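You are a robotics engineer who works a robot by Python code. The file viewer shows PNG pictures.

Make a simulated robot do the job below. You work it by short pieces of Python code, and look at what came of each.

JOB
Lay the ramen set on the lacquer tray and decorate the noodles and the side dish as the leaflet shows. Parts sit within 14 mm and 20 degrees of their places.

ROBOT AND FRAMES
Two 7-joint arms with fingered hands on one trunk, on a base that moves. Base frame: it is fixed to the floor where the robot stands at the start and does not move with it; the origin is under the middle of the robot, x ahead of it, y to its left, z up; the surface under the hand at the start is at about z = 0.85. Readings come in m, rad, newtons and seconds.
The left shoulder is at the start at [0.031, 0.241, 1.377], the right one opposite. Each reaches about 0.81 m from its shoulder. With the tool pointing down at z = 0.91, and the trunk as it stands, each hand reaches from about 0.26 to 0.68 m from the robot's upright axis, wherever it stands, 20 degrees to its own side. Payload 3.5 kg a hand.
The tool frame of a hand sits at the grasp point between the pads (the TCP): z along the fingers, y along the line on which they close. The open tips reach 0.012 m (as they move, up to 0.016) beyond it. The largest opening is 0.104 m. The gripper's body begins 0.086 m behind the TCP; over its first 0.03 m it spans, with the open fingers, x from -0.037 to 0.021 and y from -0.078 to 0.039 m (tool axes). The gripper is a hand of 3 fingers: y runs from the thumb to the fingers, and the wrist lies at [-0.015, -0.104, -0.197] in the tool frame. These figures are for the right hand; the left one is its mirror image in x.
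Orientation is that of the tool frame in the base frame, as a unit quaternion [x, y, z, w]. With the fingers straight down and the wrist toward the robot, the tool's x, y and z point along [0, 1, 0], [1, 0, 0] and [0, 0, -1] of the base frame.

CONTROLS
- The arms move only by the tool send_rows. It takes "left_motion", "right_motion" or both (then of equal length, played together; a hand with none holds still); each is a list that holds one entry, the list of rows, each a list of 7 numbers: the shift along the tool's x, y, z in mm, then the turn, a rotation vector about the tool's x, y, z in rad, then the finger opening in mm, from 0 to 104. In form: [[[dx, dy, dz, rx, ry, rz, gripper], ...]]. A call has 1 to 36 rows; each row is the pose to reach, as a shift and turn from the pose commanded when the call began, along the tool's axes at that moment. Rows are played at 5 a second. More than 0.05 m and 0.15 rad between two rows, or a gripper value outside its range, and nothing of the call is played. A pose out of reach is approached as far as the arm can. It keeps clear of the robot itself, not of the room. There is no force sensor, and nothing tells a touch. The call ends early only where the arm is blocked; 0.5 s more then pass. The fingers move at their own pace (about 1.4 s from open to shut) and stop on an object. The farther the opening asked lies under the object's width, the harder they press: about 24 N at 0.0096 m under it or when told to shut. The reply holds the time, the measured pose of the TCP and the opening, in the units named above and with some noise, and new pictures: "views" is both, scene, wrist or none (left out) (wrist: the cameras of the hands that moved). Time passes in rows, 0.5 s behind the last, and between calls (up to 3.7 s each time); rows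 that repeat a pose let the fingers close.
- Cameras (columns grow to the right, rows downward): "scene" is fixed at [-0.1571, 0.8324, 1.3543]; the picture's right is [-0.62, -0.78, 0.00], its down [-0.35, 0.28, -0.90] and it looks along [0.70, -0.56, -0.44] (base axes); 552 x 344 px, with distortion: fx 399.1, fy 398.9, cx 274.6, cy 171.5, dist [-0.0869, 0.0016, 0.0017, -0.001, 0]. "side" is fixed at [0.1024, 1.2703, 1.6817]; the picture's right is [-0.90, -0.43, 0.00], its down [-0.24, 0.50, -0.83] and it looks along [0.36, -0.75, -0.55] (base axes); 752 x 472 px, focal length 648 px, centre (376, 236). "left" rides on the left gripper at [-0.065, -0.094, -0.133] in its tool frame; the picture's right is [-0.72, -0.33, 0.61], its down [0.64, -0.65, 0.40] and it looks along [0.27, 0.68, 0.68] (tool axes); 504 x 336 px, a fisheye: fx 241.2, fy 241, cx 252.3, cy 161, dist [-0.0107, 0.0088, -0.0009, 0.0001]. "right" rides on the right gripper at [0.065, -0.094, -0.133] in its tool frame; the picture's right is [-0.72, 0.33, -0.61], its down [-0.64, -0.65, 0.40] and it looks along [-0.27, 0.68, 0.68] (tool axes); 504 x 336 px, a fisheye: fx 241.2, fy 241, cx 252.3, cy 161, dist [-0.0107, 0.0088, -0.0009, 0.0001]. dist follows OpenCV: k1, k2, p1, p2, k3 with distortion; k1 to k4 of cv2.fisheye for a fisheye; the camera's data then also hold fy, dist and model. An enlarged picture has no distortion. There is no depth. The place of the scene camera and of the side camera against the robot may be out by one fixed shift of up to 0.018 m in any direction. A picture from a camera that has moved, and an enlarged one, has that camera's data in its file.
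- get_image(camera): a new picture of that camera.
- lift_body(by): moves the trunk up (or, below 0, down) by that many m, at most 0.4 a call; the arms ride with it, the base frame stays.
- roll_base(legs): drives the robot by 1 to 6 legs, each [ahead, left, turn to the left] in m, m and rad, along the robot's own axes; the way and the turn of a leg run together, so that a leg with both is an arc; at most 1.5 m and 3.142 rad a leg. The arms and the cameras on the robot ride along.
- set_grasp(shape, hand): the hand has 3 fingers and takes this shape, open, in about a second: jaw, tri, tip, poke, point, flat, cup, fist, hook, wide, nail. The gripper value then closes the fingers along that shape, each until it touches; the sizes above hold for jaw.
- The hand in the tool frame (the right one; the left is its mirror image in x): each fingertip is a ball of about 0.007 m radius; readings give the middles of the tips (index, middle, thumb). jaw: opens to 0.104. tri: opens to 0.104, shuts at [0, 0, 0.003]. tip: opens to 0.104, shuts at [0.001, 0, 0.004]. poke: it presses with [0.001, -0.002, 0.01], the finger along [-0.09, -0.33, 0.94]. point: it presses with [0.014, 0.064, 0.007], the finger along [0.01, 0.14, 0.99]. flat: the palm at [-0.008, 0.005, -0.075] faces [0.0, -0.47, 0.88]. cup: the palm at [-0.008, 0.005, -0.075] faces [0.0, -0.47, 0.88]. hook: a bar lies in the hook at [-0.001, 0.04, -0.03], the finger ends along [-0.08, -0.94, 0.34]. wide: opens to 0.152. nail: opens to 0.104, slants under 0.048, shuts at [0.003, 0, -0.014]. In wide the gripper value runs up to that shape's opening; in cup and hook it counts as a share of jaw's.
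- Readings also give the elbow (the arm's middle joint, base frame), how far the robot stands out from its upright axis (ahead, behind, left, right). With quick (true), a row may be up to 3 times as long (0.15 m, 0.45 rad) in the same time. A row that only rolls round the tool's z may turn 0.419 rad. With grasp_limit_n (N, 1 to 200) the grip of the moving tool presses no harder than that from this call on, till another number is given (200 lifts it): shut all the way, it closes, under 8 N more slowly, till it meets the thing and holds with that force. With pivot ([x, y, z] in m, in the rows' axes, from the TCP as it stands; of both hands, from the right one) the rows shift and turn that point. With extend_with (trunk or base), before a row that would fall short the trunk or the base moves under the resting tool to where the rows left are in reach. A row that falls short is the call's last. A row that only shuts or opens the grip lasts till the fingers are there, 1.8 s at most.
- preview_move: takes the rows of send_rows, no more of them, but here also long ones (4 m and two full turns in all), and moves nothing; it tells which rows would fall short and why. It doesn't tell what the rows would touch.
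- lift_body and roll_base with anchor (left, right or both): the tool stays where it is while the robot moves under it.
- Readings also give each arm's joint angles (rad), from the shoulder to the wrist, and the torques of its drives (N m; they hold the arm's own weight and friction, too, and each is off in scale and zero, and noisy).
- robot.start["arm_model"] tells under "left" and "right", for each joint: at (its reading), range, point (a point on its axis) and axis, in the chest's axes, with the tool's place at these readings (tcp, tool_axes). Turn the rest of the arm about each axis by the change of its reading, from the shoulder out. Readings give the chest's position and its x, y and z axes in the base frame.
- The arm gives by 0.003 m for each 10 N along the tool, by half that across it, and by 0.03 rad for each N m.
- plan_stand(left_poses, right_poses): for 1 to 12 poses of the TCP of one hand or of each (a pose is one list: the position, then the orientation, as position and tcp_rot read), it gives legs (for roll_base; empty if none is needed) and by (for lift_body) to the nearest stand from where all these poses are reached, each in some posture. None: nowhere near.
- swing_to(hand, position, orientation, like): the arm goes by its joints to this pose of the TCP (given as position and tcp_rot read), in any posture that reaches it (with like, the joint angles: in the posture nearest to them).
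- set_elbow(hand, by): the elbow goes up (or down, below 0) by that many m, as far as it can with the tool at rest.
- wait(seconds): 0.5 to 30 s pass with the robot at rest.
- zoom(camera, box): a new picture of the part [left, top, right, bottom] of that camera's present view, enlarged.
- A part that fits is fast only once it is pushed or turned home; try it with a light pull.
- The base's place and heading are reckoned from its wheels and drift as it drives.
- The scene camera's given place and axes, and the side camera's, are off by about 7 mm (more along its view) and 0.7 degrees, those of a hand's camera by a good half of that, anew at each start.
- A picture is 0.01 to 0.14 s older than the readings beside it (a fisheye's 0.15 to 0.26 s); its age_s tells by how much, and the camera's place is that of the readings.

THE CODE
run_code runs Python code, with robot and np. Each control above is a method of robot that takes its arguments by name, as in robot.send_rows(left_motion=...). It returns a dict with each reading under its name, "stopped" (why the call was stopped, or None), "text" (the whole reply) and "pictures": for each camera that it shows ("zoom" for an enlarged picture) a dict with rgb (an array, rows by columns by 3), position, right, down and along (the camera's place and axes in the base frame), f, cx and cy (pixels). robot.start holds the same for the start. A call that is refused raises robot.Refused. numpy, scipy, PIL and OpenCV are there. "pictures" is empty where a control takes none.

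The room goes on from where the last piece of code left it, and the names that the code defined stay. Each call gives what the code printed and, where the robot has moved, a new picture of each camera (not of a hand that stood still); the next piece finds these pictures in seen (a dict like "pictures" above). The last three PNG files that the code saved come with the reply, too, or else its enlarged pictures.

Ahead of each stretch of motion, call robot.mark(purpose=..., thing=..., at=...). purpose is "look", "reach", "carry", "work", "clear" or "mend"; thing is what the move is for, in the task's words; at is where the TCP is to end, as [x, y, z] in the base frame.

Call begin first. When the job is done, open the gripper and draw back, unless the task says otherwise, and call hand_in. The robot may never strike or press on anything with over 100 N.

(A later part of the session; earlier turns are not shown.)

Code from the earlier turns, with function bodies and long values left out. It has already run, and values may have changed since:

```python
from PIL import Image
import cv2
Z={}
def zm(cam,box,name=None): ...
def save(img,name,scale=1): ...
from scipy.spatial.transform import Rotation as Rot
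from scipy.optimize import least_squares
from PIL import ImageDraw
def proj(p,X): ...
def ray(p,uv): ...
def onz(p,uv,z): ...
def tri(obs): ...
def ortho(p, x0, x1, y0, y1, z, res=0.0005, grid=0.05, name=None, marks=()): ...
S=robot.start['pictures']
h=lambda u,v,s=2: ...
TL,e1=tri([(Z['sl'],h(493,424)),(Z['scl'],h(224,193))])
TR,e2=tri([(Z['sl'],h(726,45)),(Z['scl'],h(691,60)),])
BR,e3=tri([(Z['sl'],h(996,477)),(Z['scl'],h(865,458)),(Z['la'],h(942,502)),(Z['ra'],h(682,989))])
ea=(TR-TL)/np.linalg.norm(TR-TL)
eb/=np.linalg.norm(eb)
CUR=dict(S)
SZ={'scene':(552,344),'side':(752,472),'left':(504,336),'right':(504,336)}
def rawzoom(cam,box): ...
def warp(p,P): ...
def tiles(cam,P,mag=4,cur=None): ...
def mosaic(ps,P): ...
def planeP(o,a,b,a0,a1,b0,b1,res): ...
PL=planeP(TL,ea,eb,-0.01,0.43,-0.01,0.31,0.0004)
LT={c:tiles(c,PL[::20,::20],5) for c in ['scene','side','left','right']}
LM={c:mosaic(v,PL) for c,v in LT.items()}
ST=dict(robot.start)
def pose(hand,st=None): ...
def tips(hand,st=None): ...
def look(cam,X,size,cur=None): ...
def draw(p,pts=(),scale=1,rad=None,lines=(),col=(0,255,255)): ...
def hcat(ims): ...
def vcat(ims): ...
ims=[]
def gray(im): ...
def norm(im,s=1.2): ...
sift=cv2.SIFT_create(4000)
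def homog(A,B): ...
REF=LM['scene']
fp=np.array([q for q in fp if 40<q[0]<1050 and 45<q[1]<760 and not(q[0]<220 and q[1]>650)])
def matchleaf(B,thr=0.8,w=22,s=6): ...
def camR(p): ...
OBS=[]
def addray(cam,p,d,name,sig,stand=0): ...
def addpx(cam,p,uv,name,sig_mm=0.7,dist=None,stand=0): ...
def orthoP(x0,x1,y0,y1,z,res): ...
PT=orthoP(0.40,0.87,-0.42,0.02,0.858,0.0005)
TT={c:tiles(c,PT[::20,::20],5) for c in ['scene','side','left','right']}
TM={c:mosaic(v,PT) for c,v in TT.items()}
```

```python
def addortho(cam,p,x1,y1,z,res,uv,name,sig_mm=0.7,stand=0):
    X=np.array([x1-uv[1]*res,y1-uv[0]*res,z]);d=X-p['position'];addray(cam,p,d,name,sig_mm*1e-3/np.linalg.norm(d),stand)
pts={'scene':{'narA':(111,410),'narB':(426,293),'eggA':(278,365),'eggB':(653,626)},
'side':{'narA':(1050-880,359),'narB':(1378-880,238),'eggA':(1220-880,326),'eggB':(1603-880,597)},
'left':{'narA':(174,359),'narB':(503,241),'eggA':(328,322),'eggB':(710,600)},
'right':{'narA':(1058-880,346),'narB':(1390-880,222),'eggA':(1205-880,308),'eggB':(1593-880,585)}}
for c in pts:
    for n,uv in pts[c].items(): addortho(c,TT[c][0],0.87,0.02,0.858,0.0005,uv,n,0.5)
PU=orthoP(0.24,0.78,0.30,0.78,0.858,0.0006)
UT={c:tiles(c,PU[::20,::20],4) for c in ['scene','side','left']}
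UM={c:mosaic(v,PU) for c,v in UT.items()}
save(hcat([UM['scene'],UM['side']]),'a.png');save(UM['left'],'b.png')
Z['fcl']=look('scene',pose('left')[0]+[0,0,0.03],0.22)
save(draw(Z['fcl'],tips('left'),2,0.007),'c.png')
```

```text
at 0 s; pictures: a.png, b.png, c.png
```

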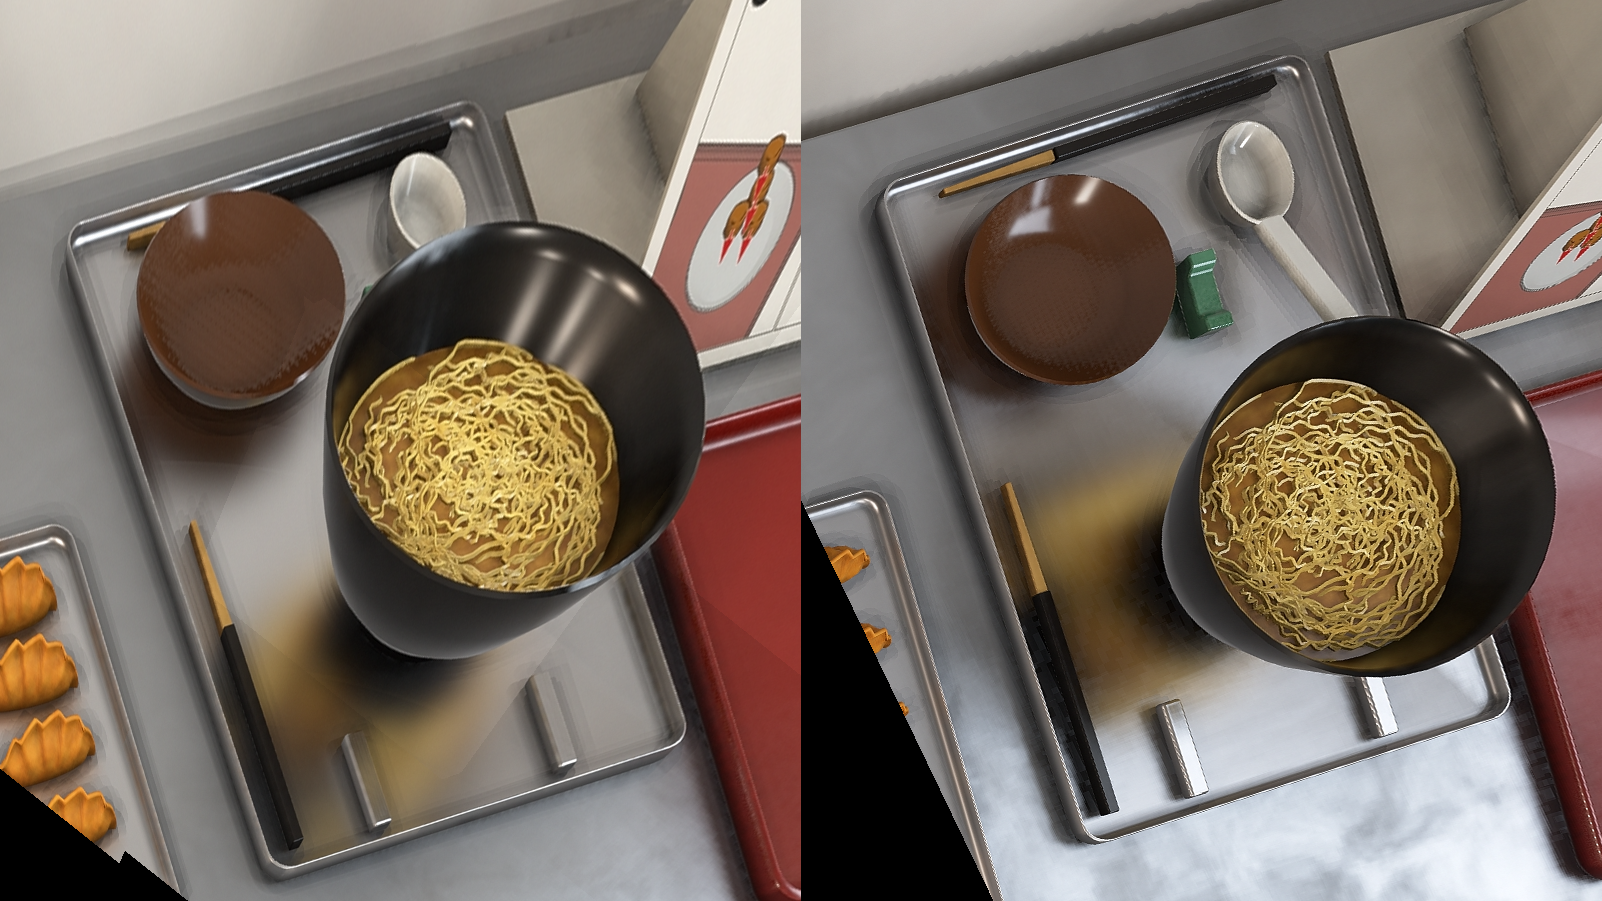

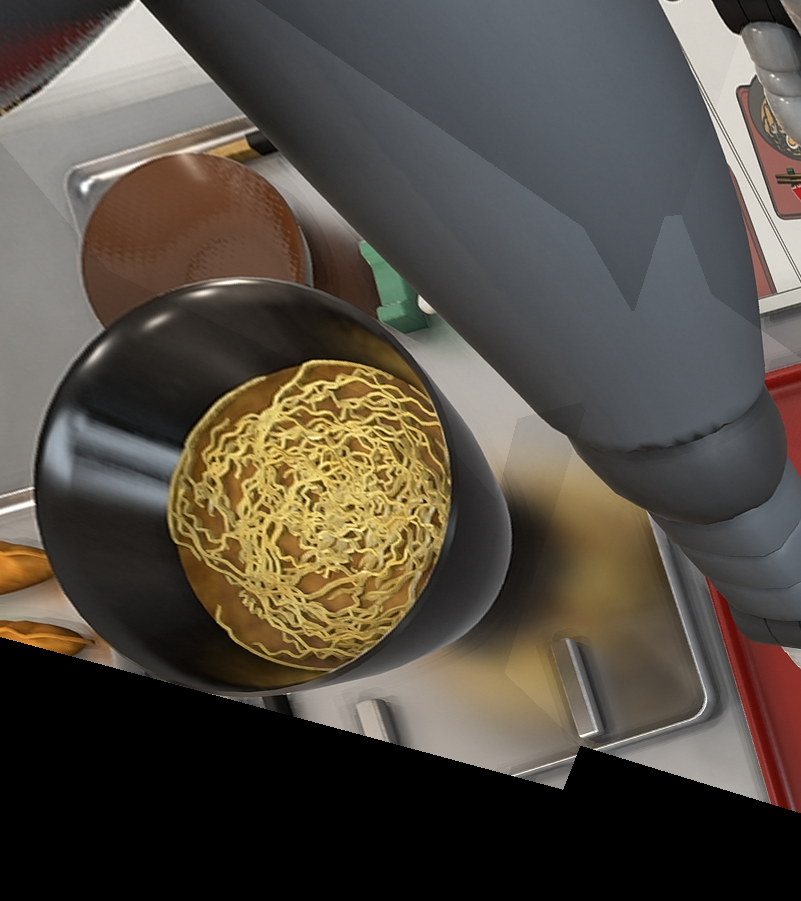

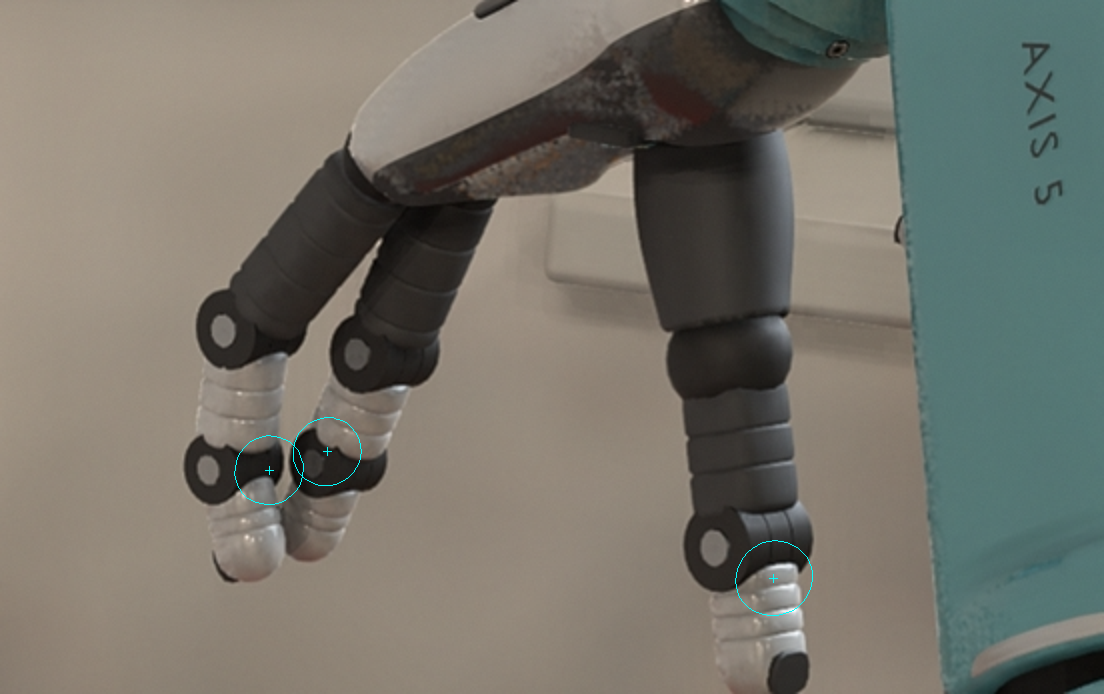

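```python
pts={'scene':{'cAt':(194,522),'cAm':(229,625),'cAb':(297,839),'b2n':(568,764),'b1n':(381,821)},
'side':{'cAt':(207,484),'cAm':(242,591),'cAb':(311,810),'b2n':(588,734),'b1n':(398,793),'b1f':(372,701)},
'left':{'b2n':(595,735),'b1f':(374,700)}}
for c in pts:
    for n,uv in pts[c].items(): addortho(c,UT[c][0],0.78,0.78,0.858,0.0006,uv,n,0.9)
for n,a,b in [('k1',(224,330),(211,306)),('k2',(208,467),(191,440)),('k3',(357,354),(335,306)),('k4',(714,548),(805,498))]:
    addpx('scene',Z['fcl'],h(*a),n,0.4);addpx('side',Z['fsl'],h(*b,1.5),n,0.4)
KNOWN={}
for hnd in['left','right']:
    for i,t in enumerate(tips(hnd)): KNOWN['%s%d'%(hnd,i)]=t
addpx('scene',Z['fcl'],h(250,546),'left1');addpx('scene',Z['fcl'],h(312,528),'left0');addpx('scene',Z['fcl'],h(755,660),'left2',1.2)
addpx('side',Z['fsl'],h(228,509,1.5),'left1');addpx('side',Z['fsl'],h(838,597,1.5),'left2');addpx('side',Z['fsr'],h(297,484,1.5),'right0')
addpx('left',Z['ftleft0'],(292,234),'left0',0.8,0.2);addpx('left',Z['ftleft0'],(205,307),'left1',0.8,0.2);addpx('left',Z['ftleft1'],(738-504,275),'left2',1.2,0.15)
addpx('right',Z['ftright0'],(209,214),'right0',0.8,0.2);addpx('right',Z['ftright0'],(283,287),'right1',0.8,0.2);addpx('right',Z['ftright1'],(778-504,216),'right2',1.0,0.15)
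CAMS=['scene','side','left','right']
COR={c:np.zeros(6) for c in CAMS};STAND={0:np.zeros(3)};PTS={}
def standT(s):
    c,sn=np.cos(s[2]),np.sin(s[2]);return np.array([[c,-sn,0],[sn,c,0],[0,0,1]]),np.array([s[0],s[1],0])
def corpose(cam,pos,R,cor,st):
    pos=pos+R@cor[:3];R=R@Rot.from_rotvec(cor[3:]).as_matrix()
    if cam in('left','right'):
        A,t=standT(st);pos=A@pos+t;R=A@R
    return pos,R
def BA(verbose=True):
    from collections import Counter
    from scipy.sparse import lil_matrix
    cnt=Counter(o[5] for o in OBS);obs=[o for o in OBS if cnt[o[5]]>1 or o[5] in KNOWN]
    names=sorted({o[5] for o in obs if o[5] not in KNOWN});ni={n:i for i,n in enumerate(names)}
    sts=sorted({o[1] for o in obs}-{0});si={s:i for i,s in enumerate(sts)}
    X0=[]
    for n in names:
        A=np.zeros((3,3));b=np.zeros(3)
        for o in obs:
            if o[5]==n:
                pos,R=corpose(o[0],o[2],o[3],COR[o[0]],STAND.get(o[1],np.zeros(3)));d=R@o[4];M=np.eye(3)-np.outer(d,d);A+=M;b+=M@pos
        X0.append(np.linalg.solve(A+1e-9*np.eye(3),b))
    ci=np.array([CAMS.index(o[0]) for o in obs]);sx=np.array([si[o[1]]+1 if (o[1] and o[0] in('left','right')) else 0 for o in obs])
    P=np.array([o[2] for o in obs]);Rs=np.array([o[3] for o in obs]);D=np.array([o[4] for o in obs]);sg=np.array([o[6] for o in obs])
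    E1=np.cross(D,[0.03,1,0.02]);E1/=np.linalg.norm(E1,axis=1)[:,None];E2=np.cross(D,E1)
    pi=np.array([ni.get(o[5],-1) for o in obs]);K=np.array([KNOWN.get(o[5],np.zeros(3)) for o in obs])
    pr=np.array([[.012]*3+[.012]*3]*2+[[.003]*3+[.005]*3]*2)
    ns=len(sts)
    def f(x):
        c=x[:24].reshape(4,6);s=np.vstack([np.zeros(3),x[24:24+3*ns].reshape(-1,3)]);X=x[24+3*ns:].reshape(-1,3)
        W=np.where((pi>=0)[:,None],X[pi],K)
        ss=s[sx];w=W-np.c_[ss[:,:2],np.zeros(len(ss))];cs,sn=np.cos(ss[:,2]),np.sin(ss[:,2])
        w=np.c_[cs*w[:,0]+sn*w[:,1],-sn*w[:,0]+cs*w[:,1],w[:,2]]
        v=np.einsum('nji,nj->ni',Rs,w-P)-c[ci,:3]
        v=np.einsum('nji,nj->ni',Rot.from_rotvec(c[:,3:]).as_matrix()[ci],v);v/=np.linalg.norm(v,axis=1)[:,None]
        return np.r_[(v*E1).sum(1)/sg,(v*E2).sum(1)/sg,(c/pr).ravel(),(s[1:]/[.03,.03,.04]).ravel()]
    x0=np.r_[np.concatenate([COR[c] for c in CAMS]),np.array([STAND.get(s,np.zeros(3)) for s in sts]).ravel(),np.ravel(X0)]
    sol=least_squares(f,x0,loss='soft_l1',f_scale=2,x_scale=0.001);x=sol.x
    sd=np.sqrt(np.diag(np.linalg.inv(sol.jac.T@sol.jac+1e-6*np.eye(len(x)))))
    for i,c in enumerate(CAMS):
        COR[c]=x[6*i:6*i+6]
        if verbose:print(c,np.round(COR[c][:3]*1e3,1),np.round(np.degrees(COR[c][3:]),2),'sd',np.round(sd[6*i:6*i+3]*1e3,1),np.round(np.degrees(sd[6*i+3:6*i+6]),2))
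    for s,i in si.items():
        STAND[s]=x[24+3*i:27+3*i]
        if verbose:print('stand',s,np.round(STAND[s]*1e3,1),'sd',np.round(sd[24+3*i:27+3*i]*1e3,1))
    for n,i in ni.items():PTS[n]=x[24+3*ns+3*i:27+3*ns+3*i]
    r=f(x);n=len(obs);e=np.hypot(r[:n],r[n:2*n])
    if verbose:print('rms',np.sqrt((e**2).mean()).round(2),[(obs[i][0],obs[i][5],round(e[i],1)) for i in np.argsort(-e)[:8]])
BA()
for n in PTS:
    if n[0]!='L':print(n,np.round(PTS[n],4))
L=np.array([v for k,v in PTS.items() if k[0]=='L']);c=L.mean(0);U,s,Vt=np.linalg.svd(L-c);print(Vt[2],np.std((L-c)@Vt[2]),np.degrees(np.arctan(Vt[2][1]/Vt[2][0])))
```

```text
scene [ 0.7 -7.6  5.4] [0.59 0.22 0.04] sd [2.  2.1 2.7] [0.14 0.13 0.17]
side [ 2.9 -1.9 -0.2] [ 0.16 -0.06 -0.02] sd [3.  2.9 3.7] [0.13 0.14 0.16]
left [-0.6 -2.6  2.7] [ 0.12  0.34 -0.6 ] sd [0.8 0.8 0.7] [0.16 0.17 0.12]
right [ 0.   0.3 -1.3] [-0.04 -0.04 -0.19] sd [0.7 0.8 0.9] [0.17 0.14 0.11]
rms 0.35 [('left', 'left2', np.float64(2.0)), ('side', 'eggB', np.float64(1.7)), ('side', 'right0', np.float64(1.6)), ('scene', 'left0', np.float64(1.2)), ('side', 'left2', np.float64(1.0)), ('left', 'left1', np.float64(1.0)), ('right', 'L36', np.float64(1.0)), ('right', 'right2', np.float64(1.0))]
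b1f [0.3616 0.5472 0.855 ]
b1n [0.3048 0.5347 0.8583]
b2n [0.3418 0.417  0.8555]
cAb [0.2949 0.5857 0.8566]
cAm [0.4275 0.6266 0.856 ]
cAt [0.4924 0.6473 0.8552]
eggA [ 0.7027 -0.1417  0.8706]
eggB [ 0.5686 -0.3292  0.8719]
k1 [0.4466 0.1618 1.1567]
k2 [0.4485 0.1616 1.1282]
k3 [0.428  0.1424 1.1524]
k4 [0.3326 0.1488 1.1347]
narA [ 0.6914 -0.0694  0.8629]
narB [ 0.7522 -0.2332  0.8635]
[ 0.83154868  0.24024793 -0.50080707] 4.585544404882263e-05 16.114865531030517
at 0 s; pictures: none, as the robot has not moved
```

```python
SID=0
def fix(p,cam,stand=None):
    q=dict(p);pos,R=corpose(cam,np.array(p['position']),camR(p),COR[cam],STAND[SID if stand is None else stand])
    q['position']=pos;q['right'],q['down'],q['along']=R.T;return q
TH=np.radians(16.1)
EU=np.array([np.cos(TH),np.sin(TH),0]);EV=np.array([-np.sin(TH),np.cos(TH),0]);EZ=np.array([0,0,1.])
def W(u,v,z): return u*EU+v*EV+z*EZ
def C(X): X=np.array(X);return np.stack([X@EU,X@EV,X[...,2]],-1)
def cP(u0,u1,v0,v1,z,res): return planeP(W(u1,v1,z),-EV,-EU,0,v1-v0,0,u1-u0,res)
def grid(im,u0,u1,v0,v1,res,g=0.02,marks=(),lines=(),alpha=60):
    I=Image.fromarray(im);D=ImageDraw.Draw(I,'RGBA')
    if g:
        for x in np.arange(np.ceil(u0/g)*g,u1,g):
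            r=(u1-x)/res;D.line([(0,r),(I.width,r)],fill=(0,255,255,alpha));D.text((2,r+1),'%d'%round(x*1e3),fill=(0,255,255,255))
        for y in np.arange(np.ceil(v0/g)*g,v1,g):
            c=(v1-y)/res;D.line([(c,0),(c,I.height)],fill=(0,255,255,alpha));D.text((c+2,2),'%d'%round(y*1e3),fill=(0,255,255,255))
    for m in marks:
        r=(u1-m[0])/res;c=(v1-m[1])/res;D.line([(c-6,r),(c+6,r)],fill=(255,0,255,255));D.line([(c,r-6),(c,r+6)],fill=(255,0,255,255))
    for L in lines: D.line([((v1-m[1])/res,(u1-m[0])/res) for m in L],fill=(255,0,255,255))
    return np.array(I)
def top(cam,u0,u1,v0,v1,z,res=0.0005,mag=4,g=0.02,marks=(),lines=(),ps=None):
    P=cP(u0,u1,v0,v1,z,res)
    if ps is None: ps=[fix(p,cam) for p in tiles(cam,P[::10,::10],mag,fix(CUR[cam],cam))]
    top.ps=ps
    return grid(mosaic(ps,P),u0,u1,v0,v1,res,g,marks,lines)
for c,n in zip(['scene','side','left'],'abc'):
    save(top(c,0.28,0.68,-0.26,0.26,0.862,0.0005,3,0.05),n+'.png')
```

```text
at 0 s; pictures: a.png, b.png, c.png
```

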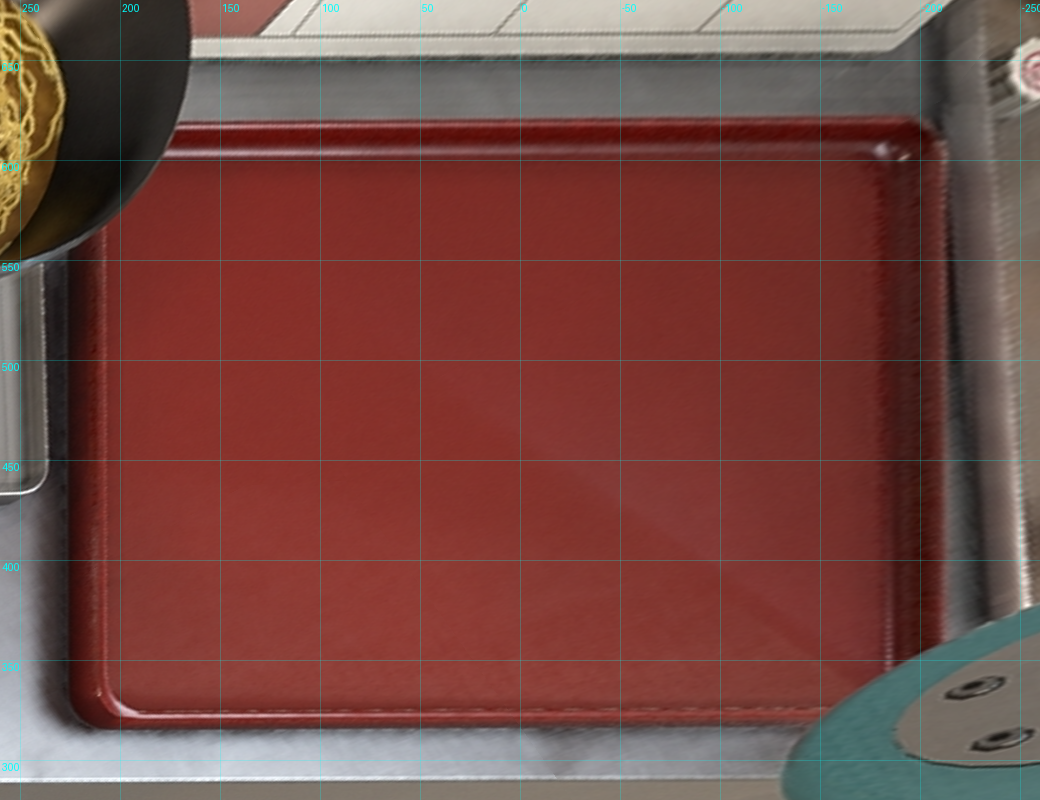

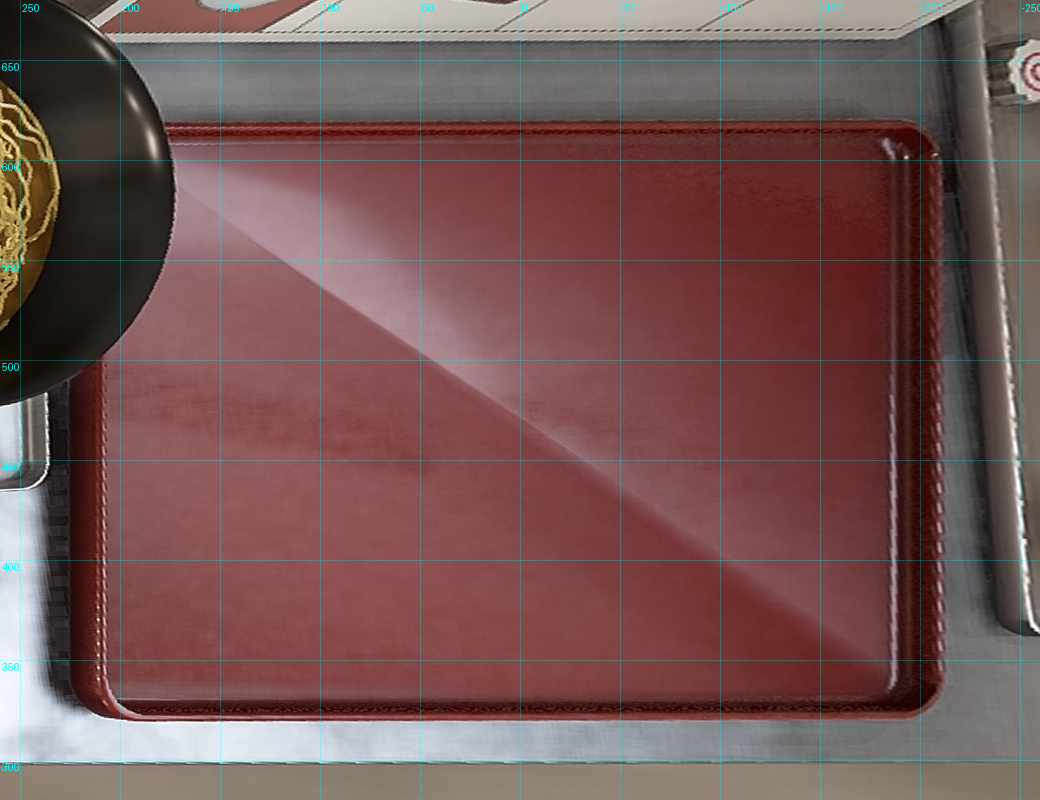

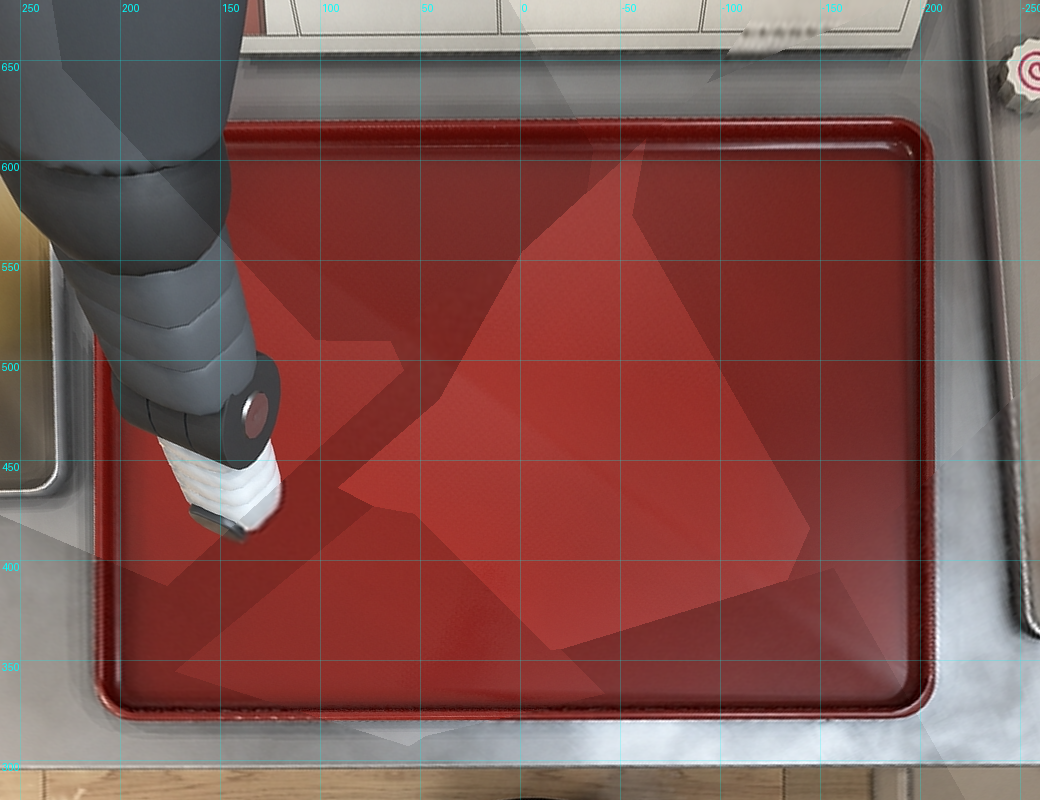

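```python
nL=Vt[2]*(-1 if Vt[2][0]>0 else 1);cL=L.mean(0)
ea2=np.cross(nL,EZ);ea2/=np.linalg.norm(ea2)
if ea2@ea<0: ea2=-ea2
eb2=np.cross(nL,ea2)
if eb2[2]>0: eb2=-eb2
# centre of the top view panel
pl=fix(LT['left'][0],'left');X=TL+ea*(-0.01+937*0.0004)+eb*(-0.01+598*0.0004);d=X-LT['left'][0]['position'];d=camR(pl)@camR(LT['left'][0]).T@d
o=pl['position']+d*((cL-pl['position'])@nL)/(d@nL)
PA=planeP(o,ea2,eb2,-0.052,0.052,-0.039,0.039,0.00007)
acc=[]
for k in range(4):
    p=fix(look('left',o,0.125+0.004*k,fix(CUR['left'],'left')),'left');acc.append(warp(p,PA)[0].astype(float))
A=np.mean(acc,0);A=np.clip(255*(A/255*1.15)**0.75,0,255).astype('u1');save(A,'a.png');print(A.shape)
```

```text
(1115, 1486, 3)
at 0 s; pictures: a.png
```

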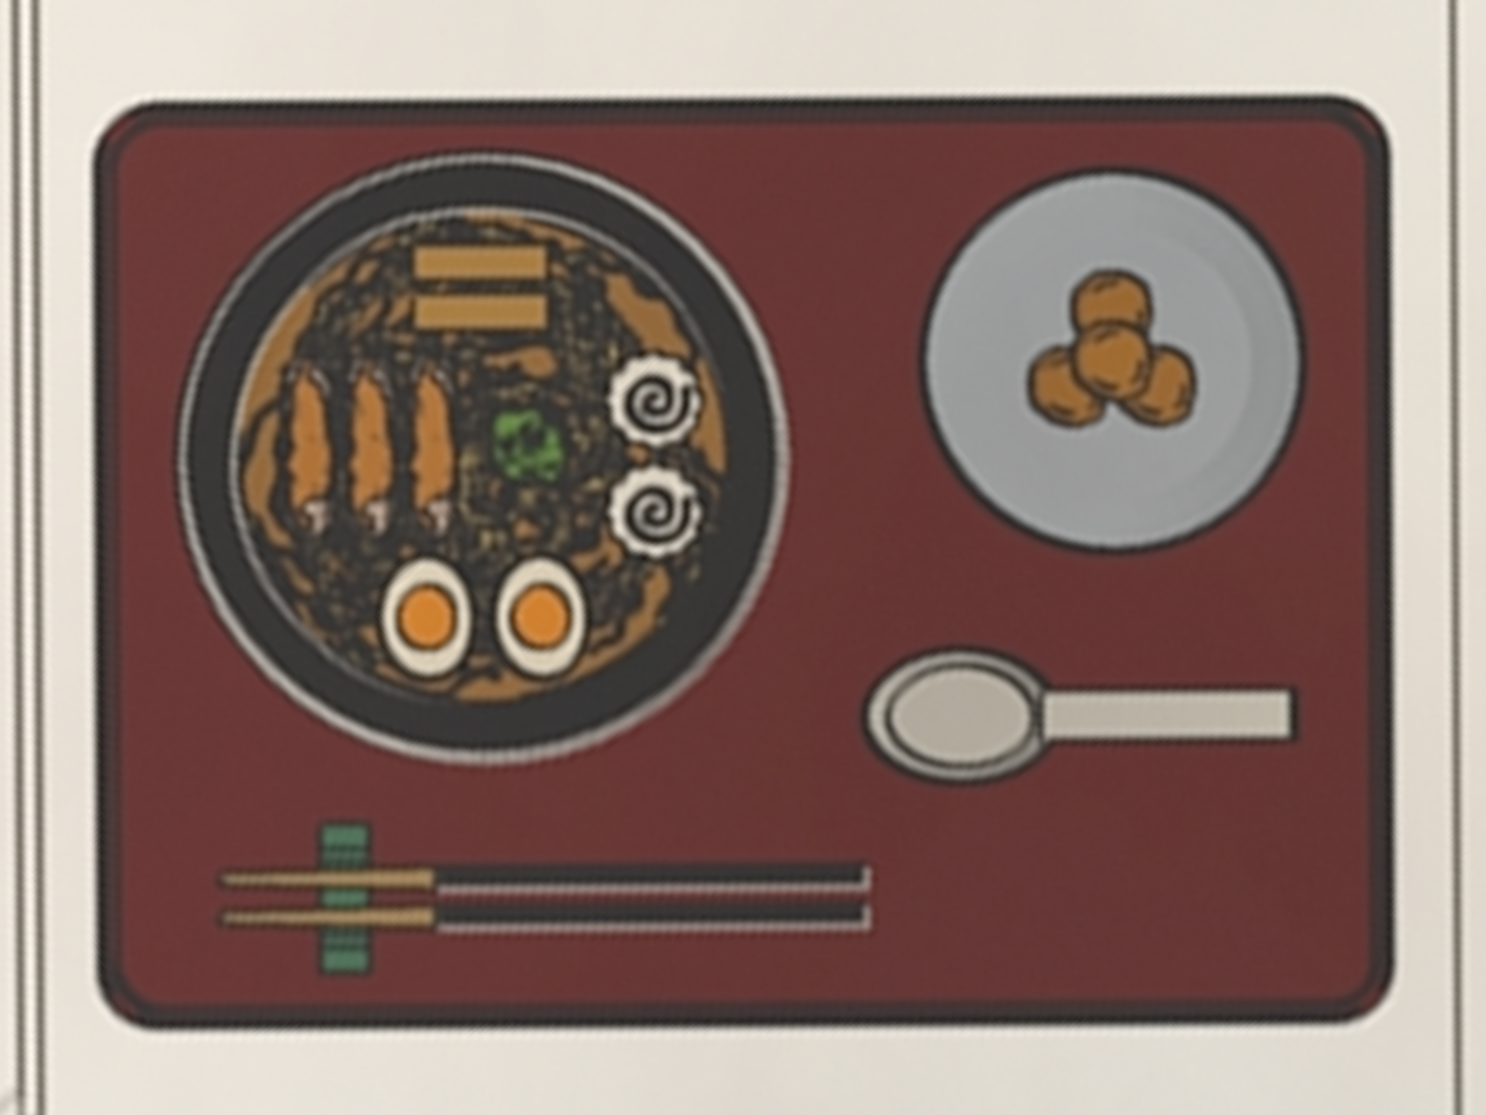

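```python
def circ(c,r,n=90):
    t=np.linspace(0,2*np.pi,n)[:,None];return np.array(c)+r*(np.cos(t)*EU+np.sin(t)*EV)
def flook(cam,X,size): return fix(look(cam,X,size,fix(CUR[cam],cam)),cam)
B0=W(0.59,0.35,0.92)
for c in['scene','side','left']: Z['bowl'+c]=flook(c,B0,0.3 if c!='left' else 0.22)
save(Z['bowlscene']['rgb'],'a.png',2);save(Z['bowlside']['rgb'],'b.png',1.5);save(Z['bowlleft']['rgb'],'c.png',2)
```

```text
at 0 s; pictures: a.png, b.png, c.png
```

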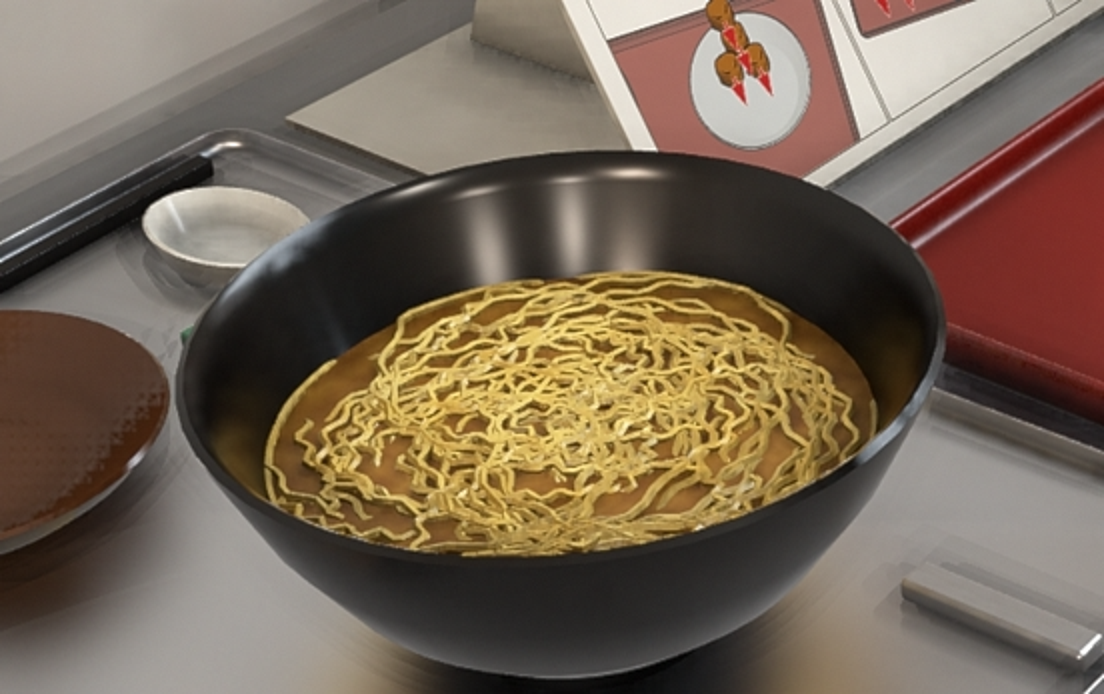

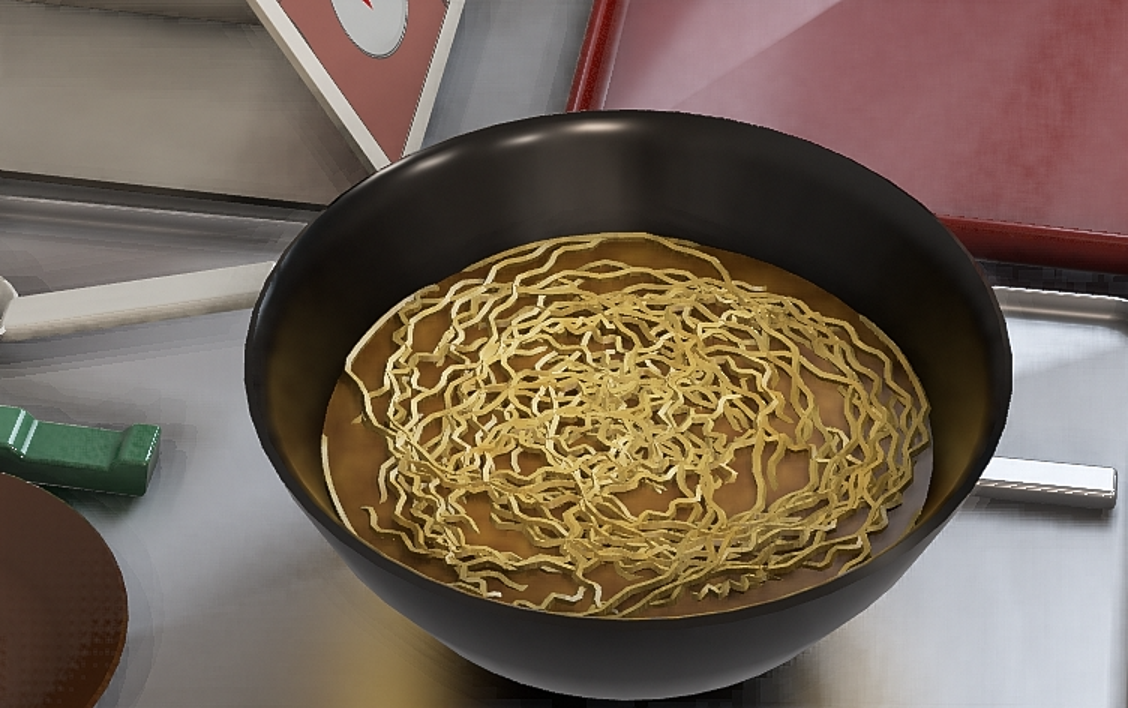

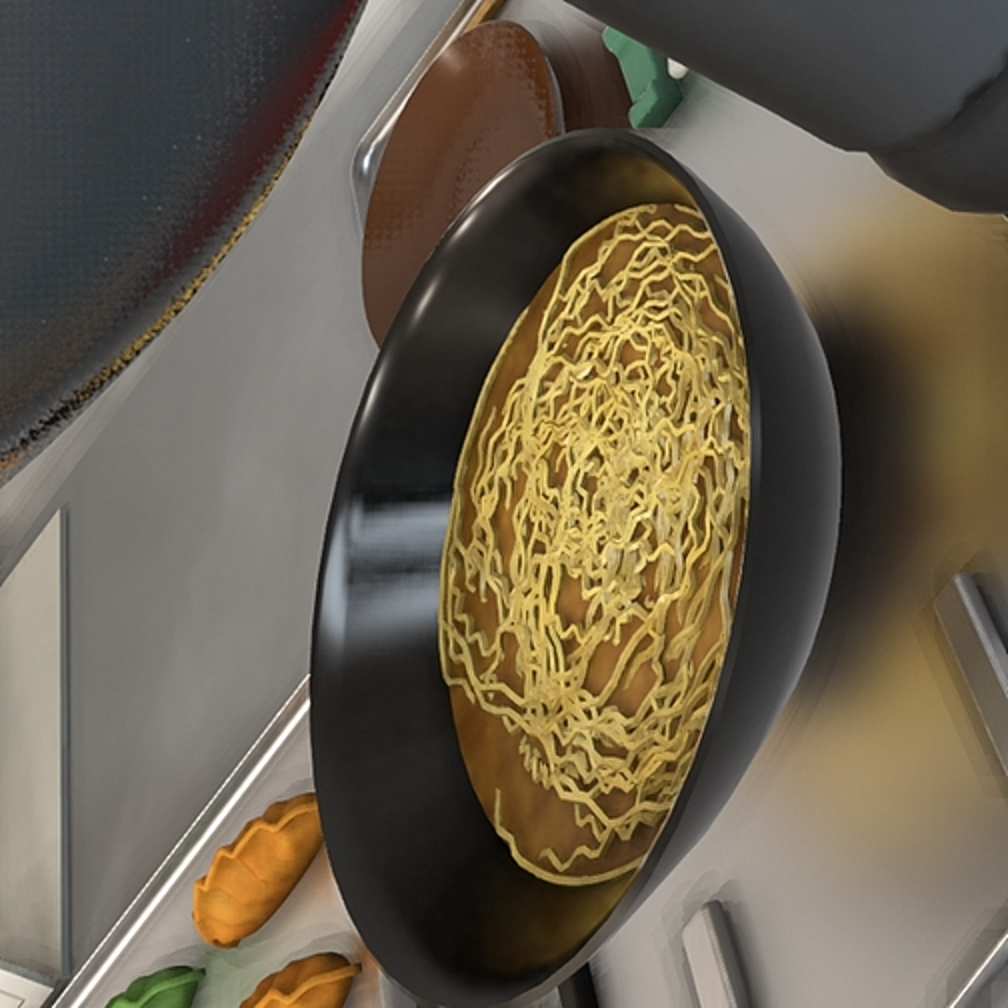

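```python
def fitcirc(obs,x0,fixr=None,fixz=None):
    def f(x):
        o=[]
        for p,s,uvs in obs:
            for uv in uvs:
                X=C(onz(p,(uv[0]/s,uv[1]/s),x[2]));o.append(np.hypot(X[0]-x[0],X[1]-x[1])-x[3])
        if fixr:o.append(10*(x[3]-fixr))
        if fixz:o.append(10*(x[2]-fixz))
        return np.array(o)*1e3
    s=least_squares(f,x0);return np.round(s.x,4),np.round(np.abs(s.fun).max(),2)
rim=fitcirc([(Z['bowlscene'],2,[(175,380),(240,275),(420,177),(630,150),(830,190),(920,255),(946,330),(560,566)]),
(Z['bowlside'],1.5,[(245,355),(275,265),(400,160),(620,110),(800,138),(940,220),(1012,370),(640,627)]),
(Z['bowlleft'],2,[(605,128),(500,177),(383,345),(327,530),(310,680),(330,865),(385,975)])],[0.6,0.35,0.93,0.1]);print('rim',rim)
print('broth',fitcirc([(Z['bowlscene'],2,[(264,460),(335,358),(410,310),(620,272),(800,315),(877,410)]),
(Z['bowlside'],1.5,[(322,440),(348,358),(465,268),(620,233),(780,268),(880,330),(933,450)]),
(Z['bowlleft'],2,[(660,203),(570,248),(490,370),(445,540),(443,650),(470,770),(570,885)])],[0.6,0.35,0.9,0.08]))
D0=W(0.755,0.43,0.87)
for c in['scene','side','left']: Z['dish'+c]=flook(c,D0,0.2 if c!='left' else 0.18)
save(Z['dishscene']['rgb'],'a.png',2);save(Z['dishside']['rgb'],'b.png',1.5);save(Z['dishleft']['rgb'],'c.png',2)
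```

```text
rim (array([0.5707, 0.3642, 0.937 , 0.0987]), np.float64(1.32))
broth (array([0.5713, 0.3641, 0.9076, 0.0797]), np.float64(2.21))
at 0 s; pictures: a.png, b.png, c.png
```

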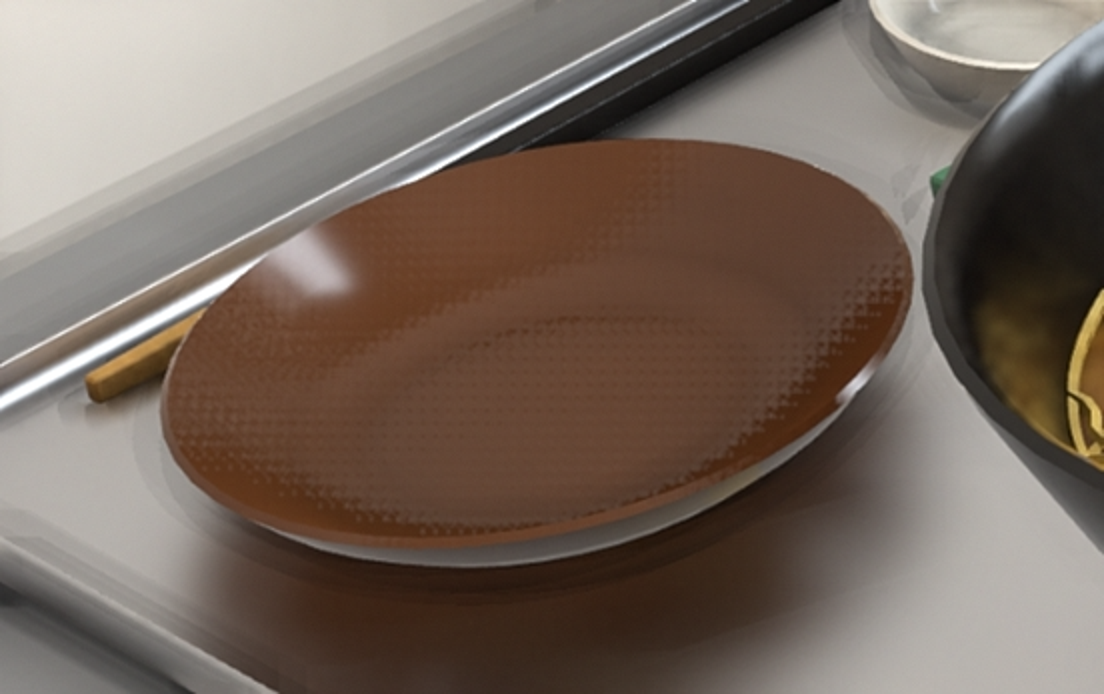

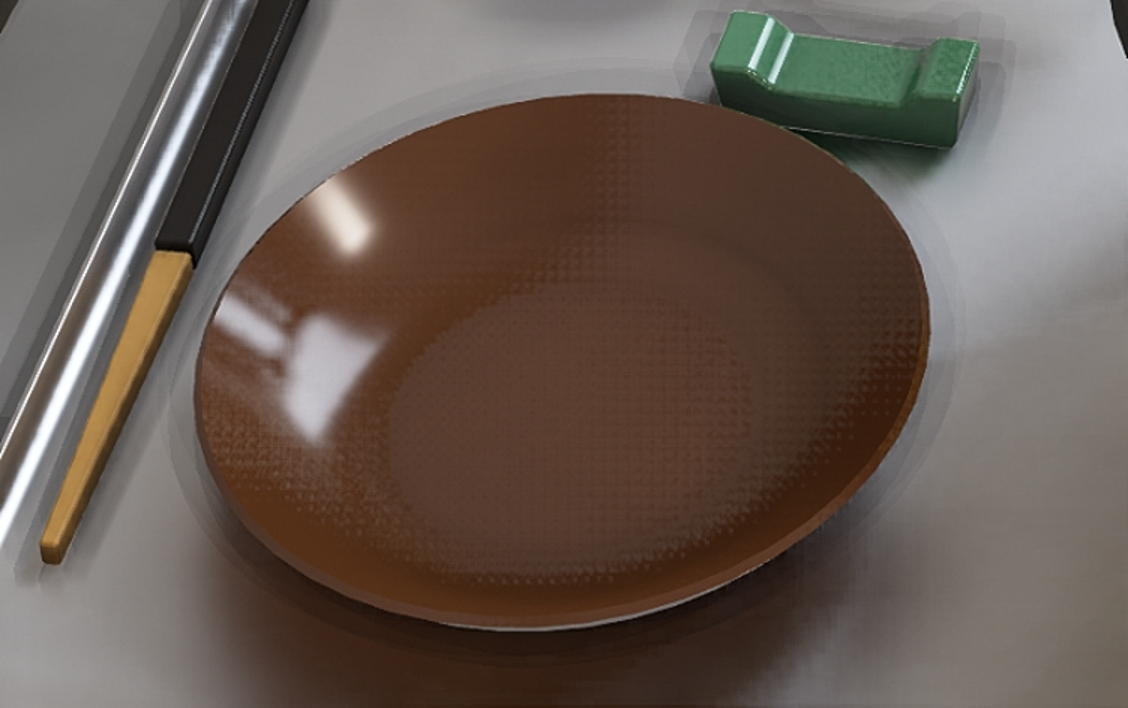

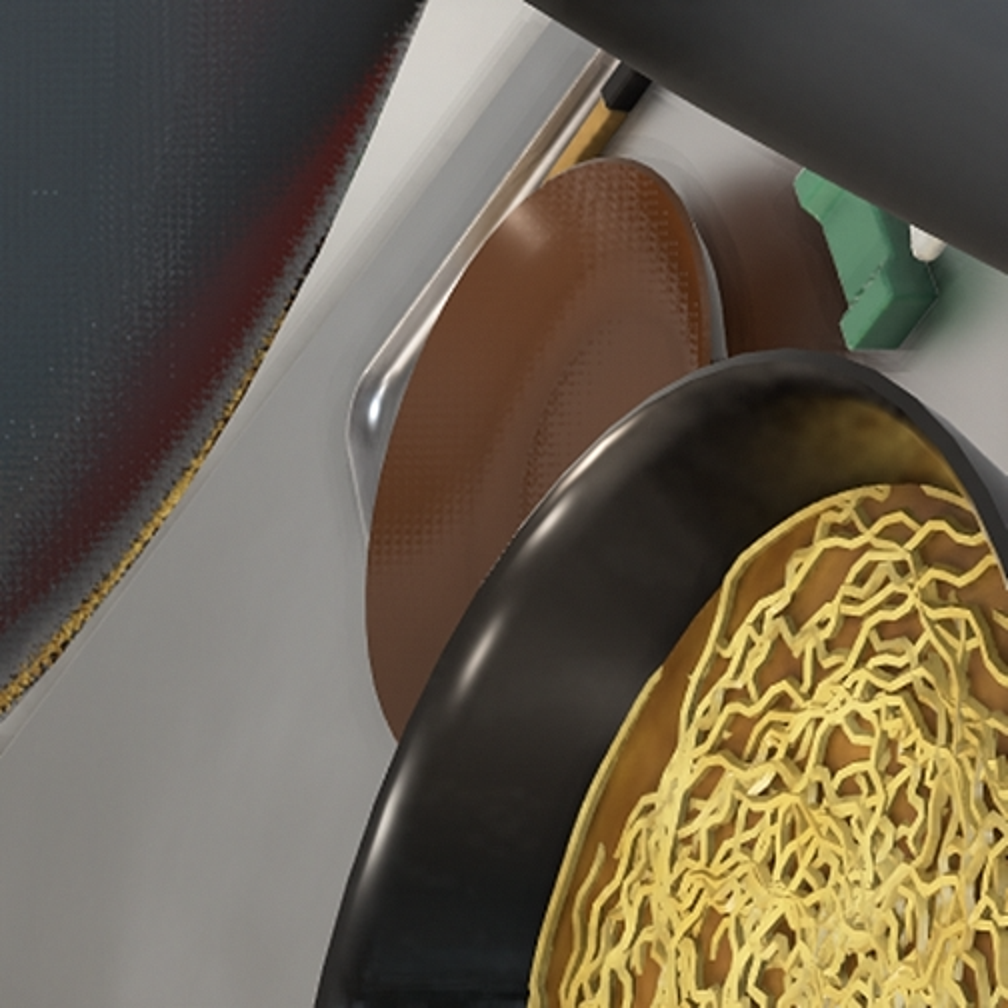

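```python
print('dish',fitcirc([(Z['dishscene'],2,[(161,410),(210,305),(400,187),(660,139),(850,184),(914,280),(840,408),(700,495),(450,550),(250,520)]),
(Z['dishside'],1.5,[(195,400),(240,263),(400,135),(610,94),(800,135),(930,320),(850,502),(540,627),(300,575)]),
(Z['dishleft'],2,[(610,157),(500,225),(400,410),(366,600),(390,735),(700,240)])],[0.75,0.43,0.87,0.06]))
save(hcat([top('scene',0.42,0.90,0.20,0.55,0.857,0.0005,4,0.05),top('side',0.42,0.90,0.20,0.55,0.857,0.0005,4,0.05)]),'a.png')
TTf={c:[fix(p,c) for p in TT[c]] for c in TT}
save(hcat([top(c,0.34,0.76,-0.54,-0.20,0.862,0.0004,ps=TTf[c]) for c in['left','right']]),'b.png')
ps=[fix(p,'side') for p in [Z['s2']]]
save(hcat([top(c,0.34,0.76,-0.54,-0.20,0.862,0.0004,ps=TTf[c]) for c in['scene','side']]),'c.png')
```

```text
dish (array([0.7536, 0.433 , 0.8746, 0.0626]), np.float64(0.75))
at 0 s; pictures: a.png, b.png, c.png
```

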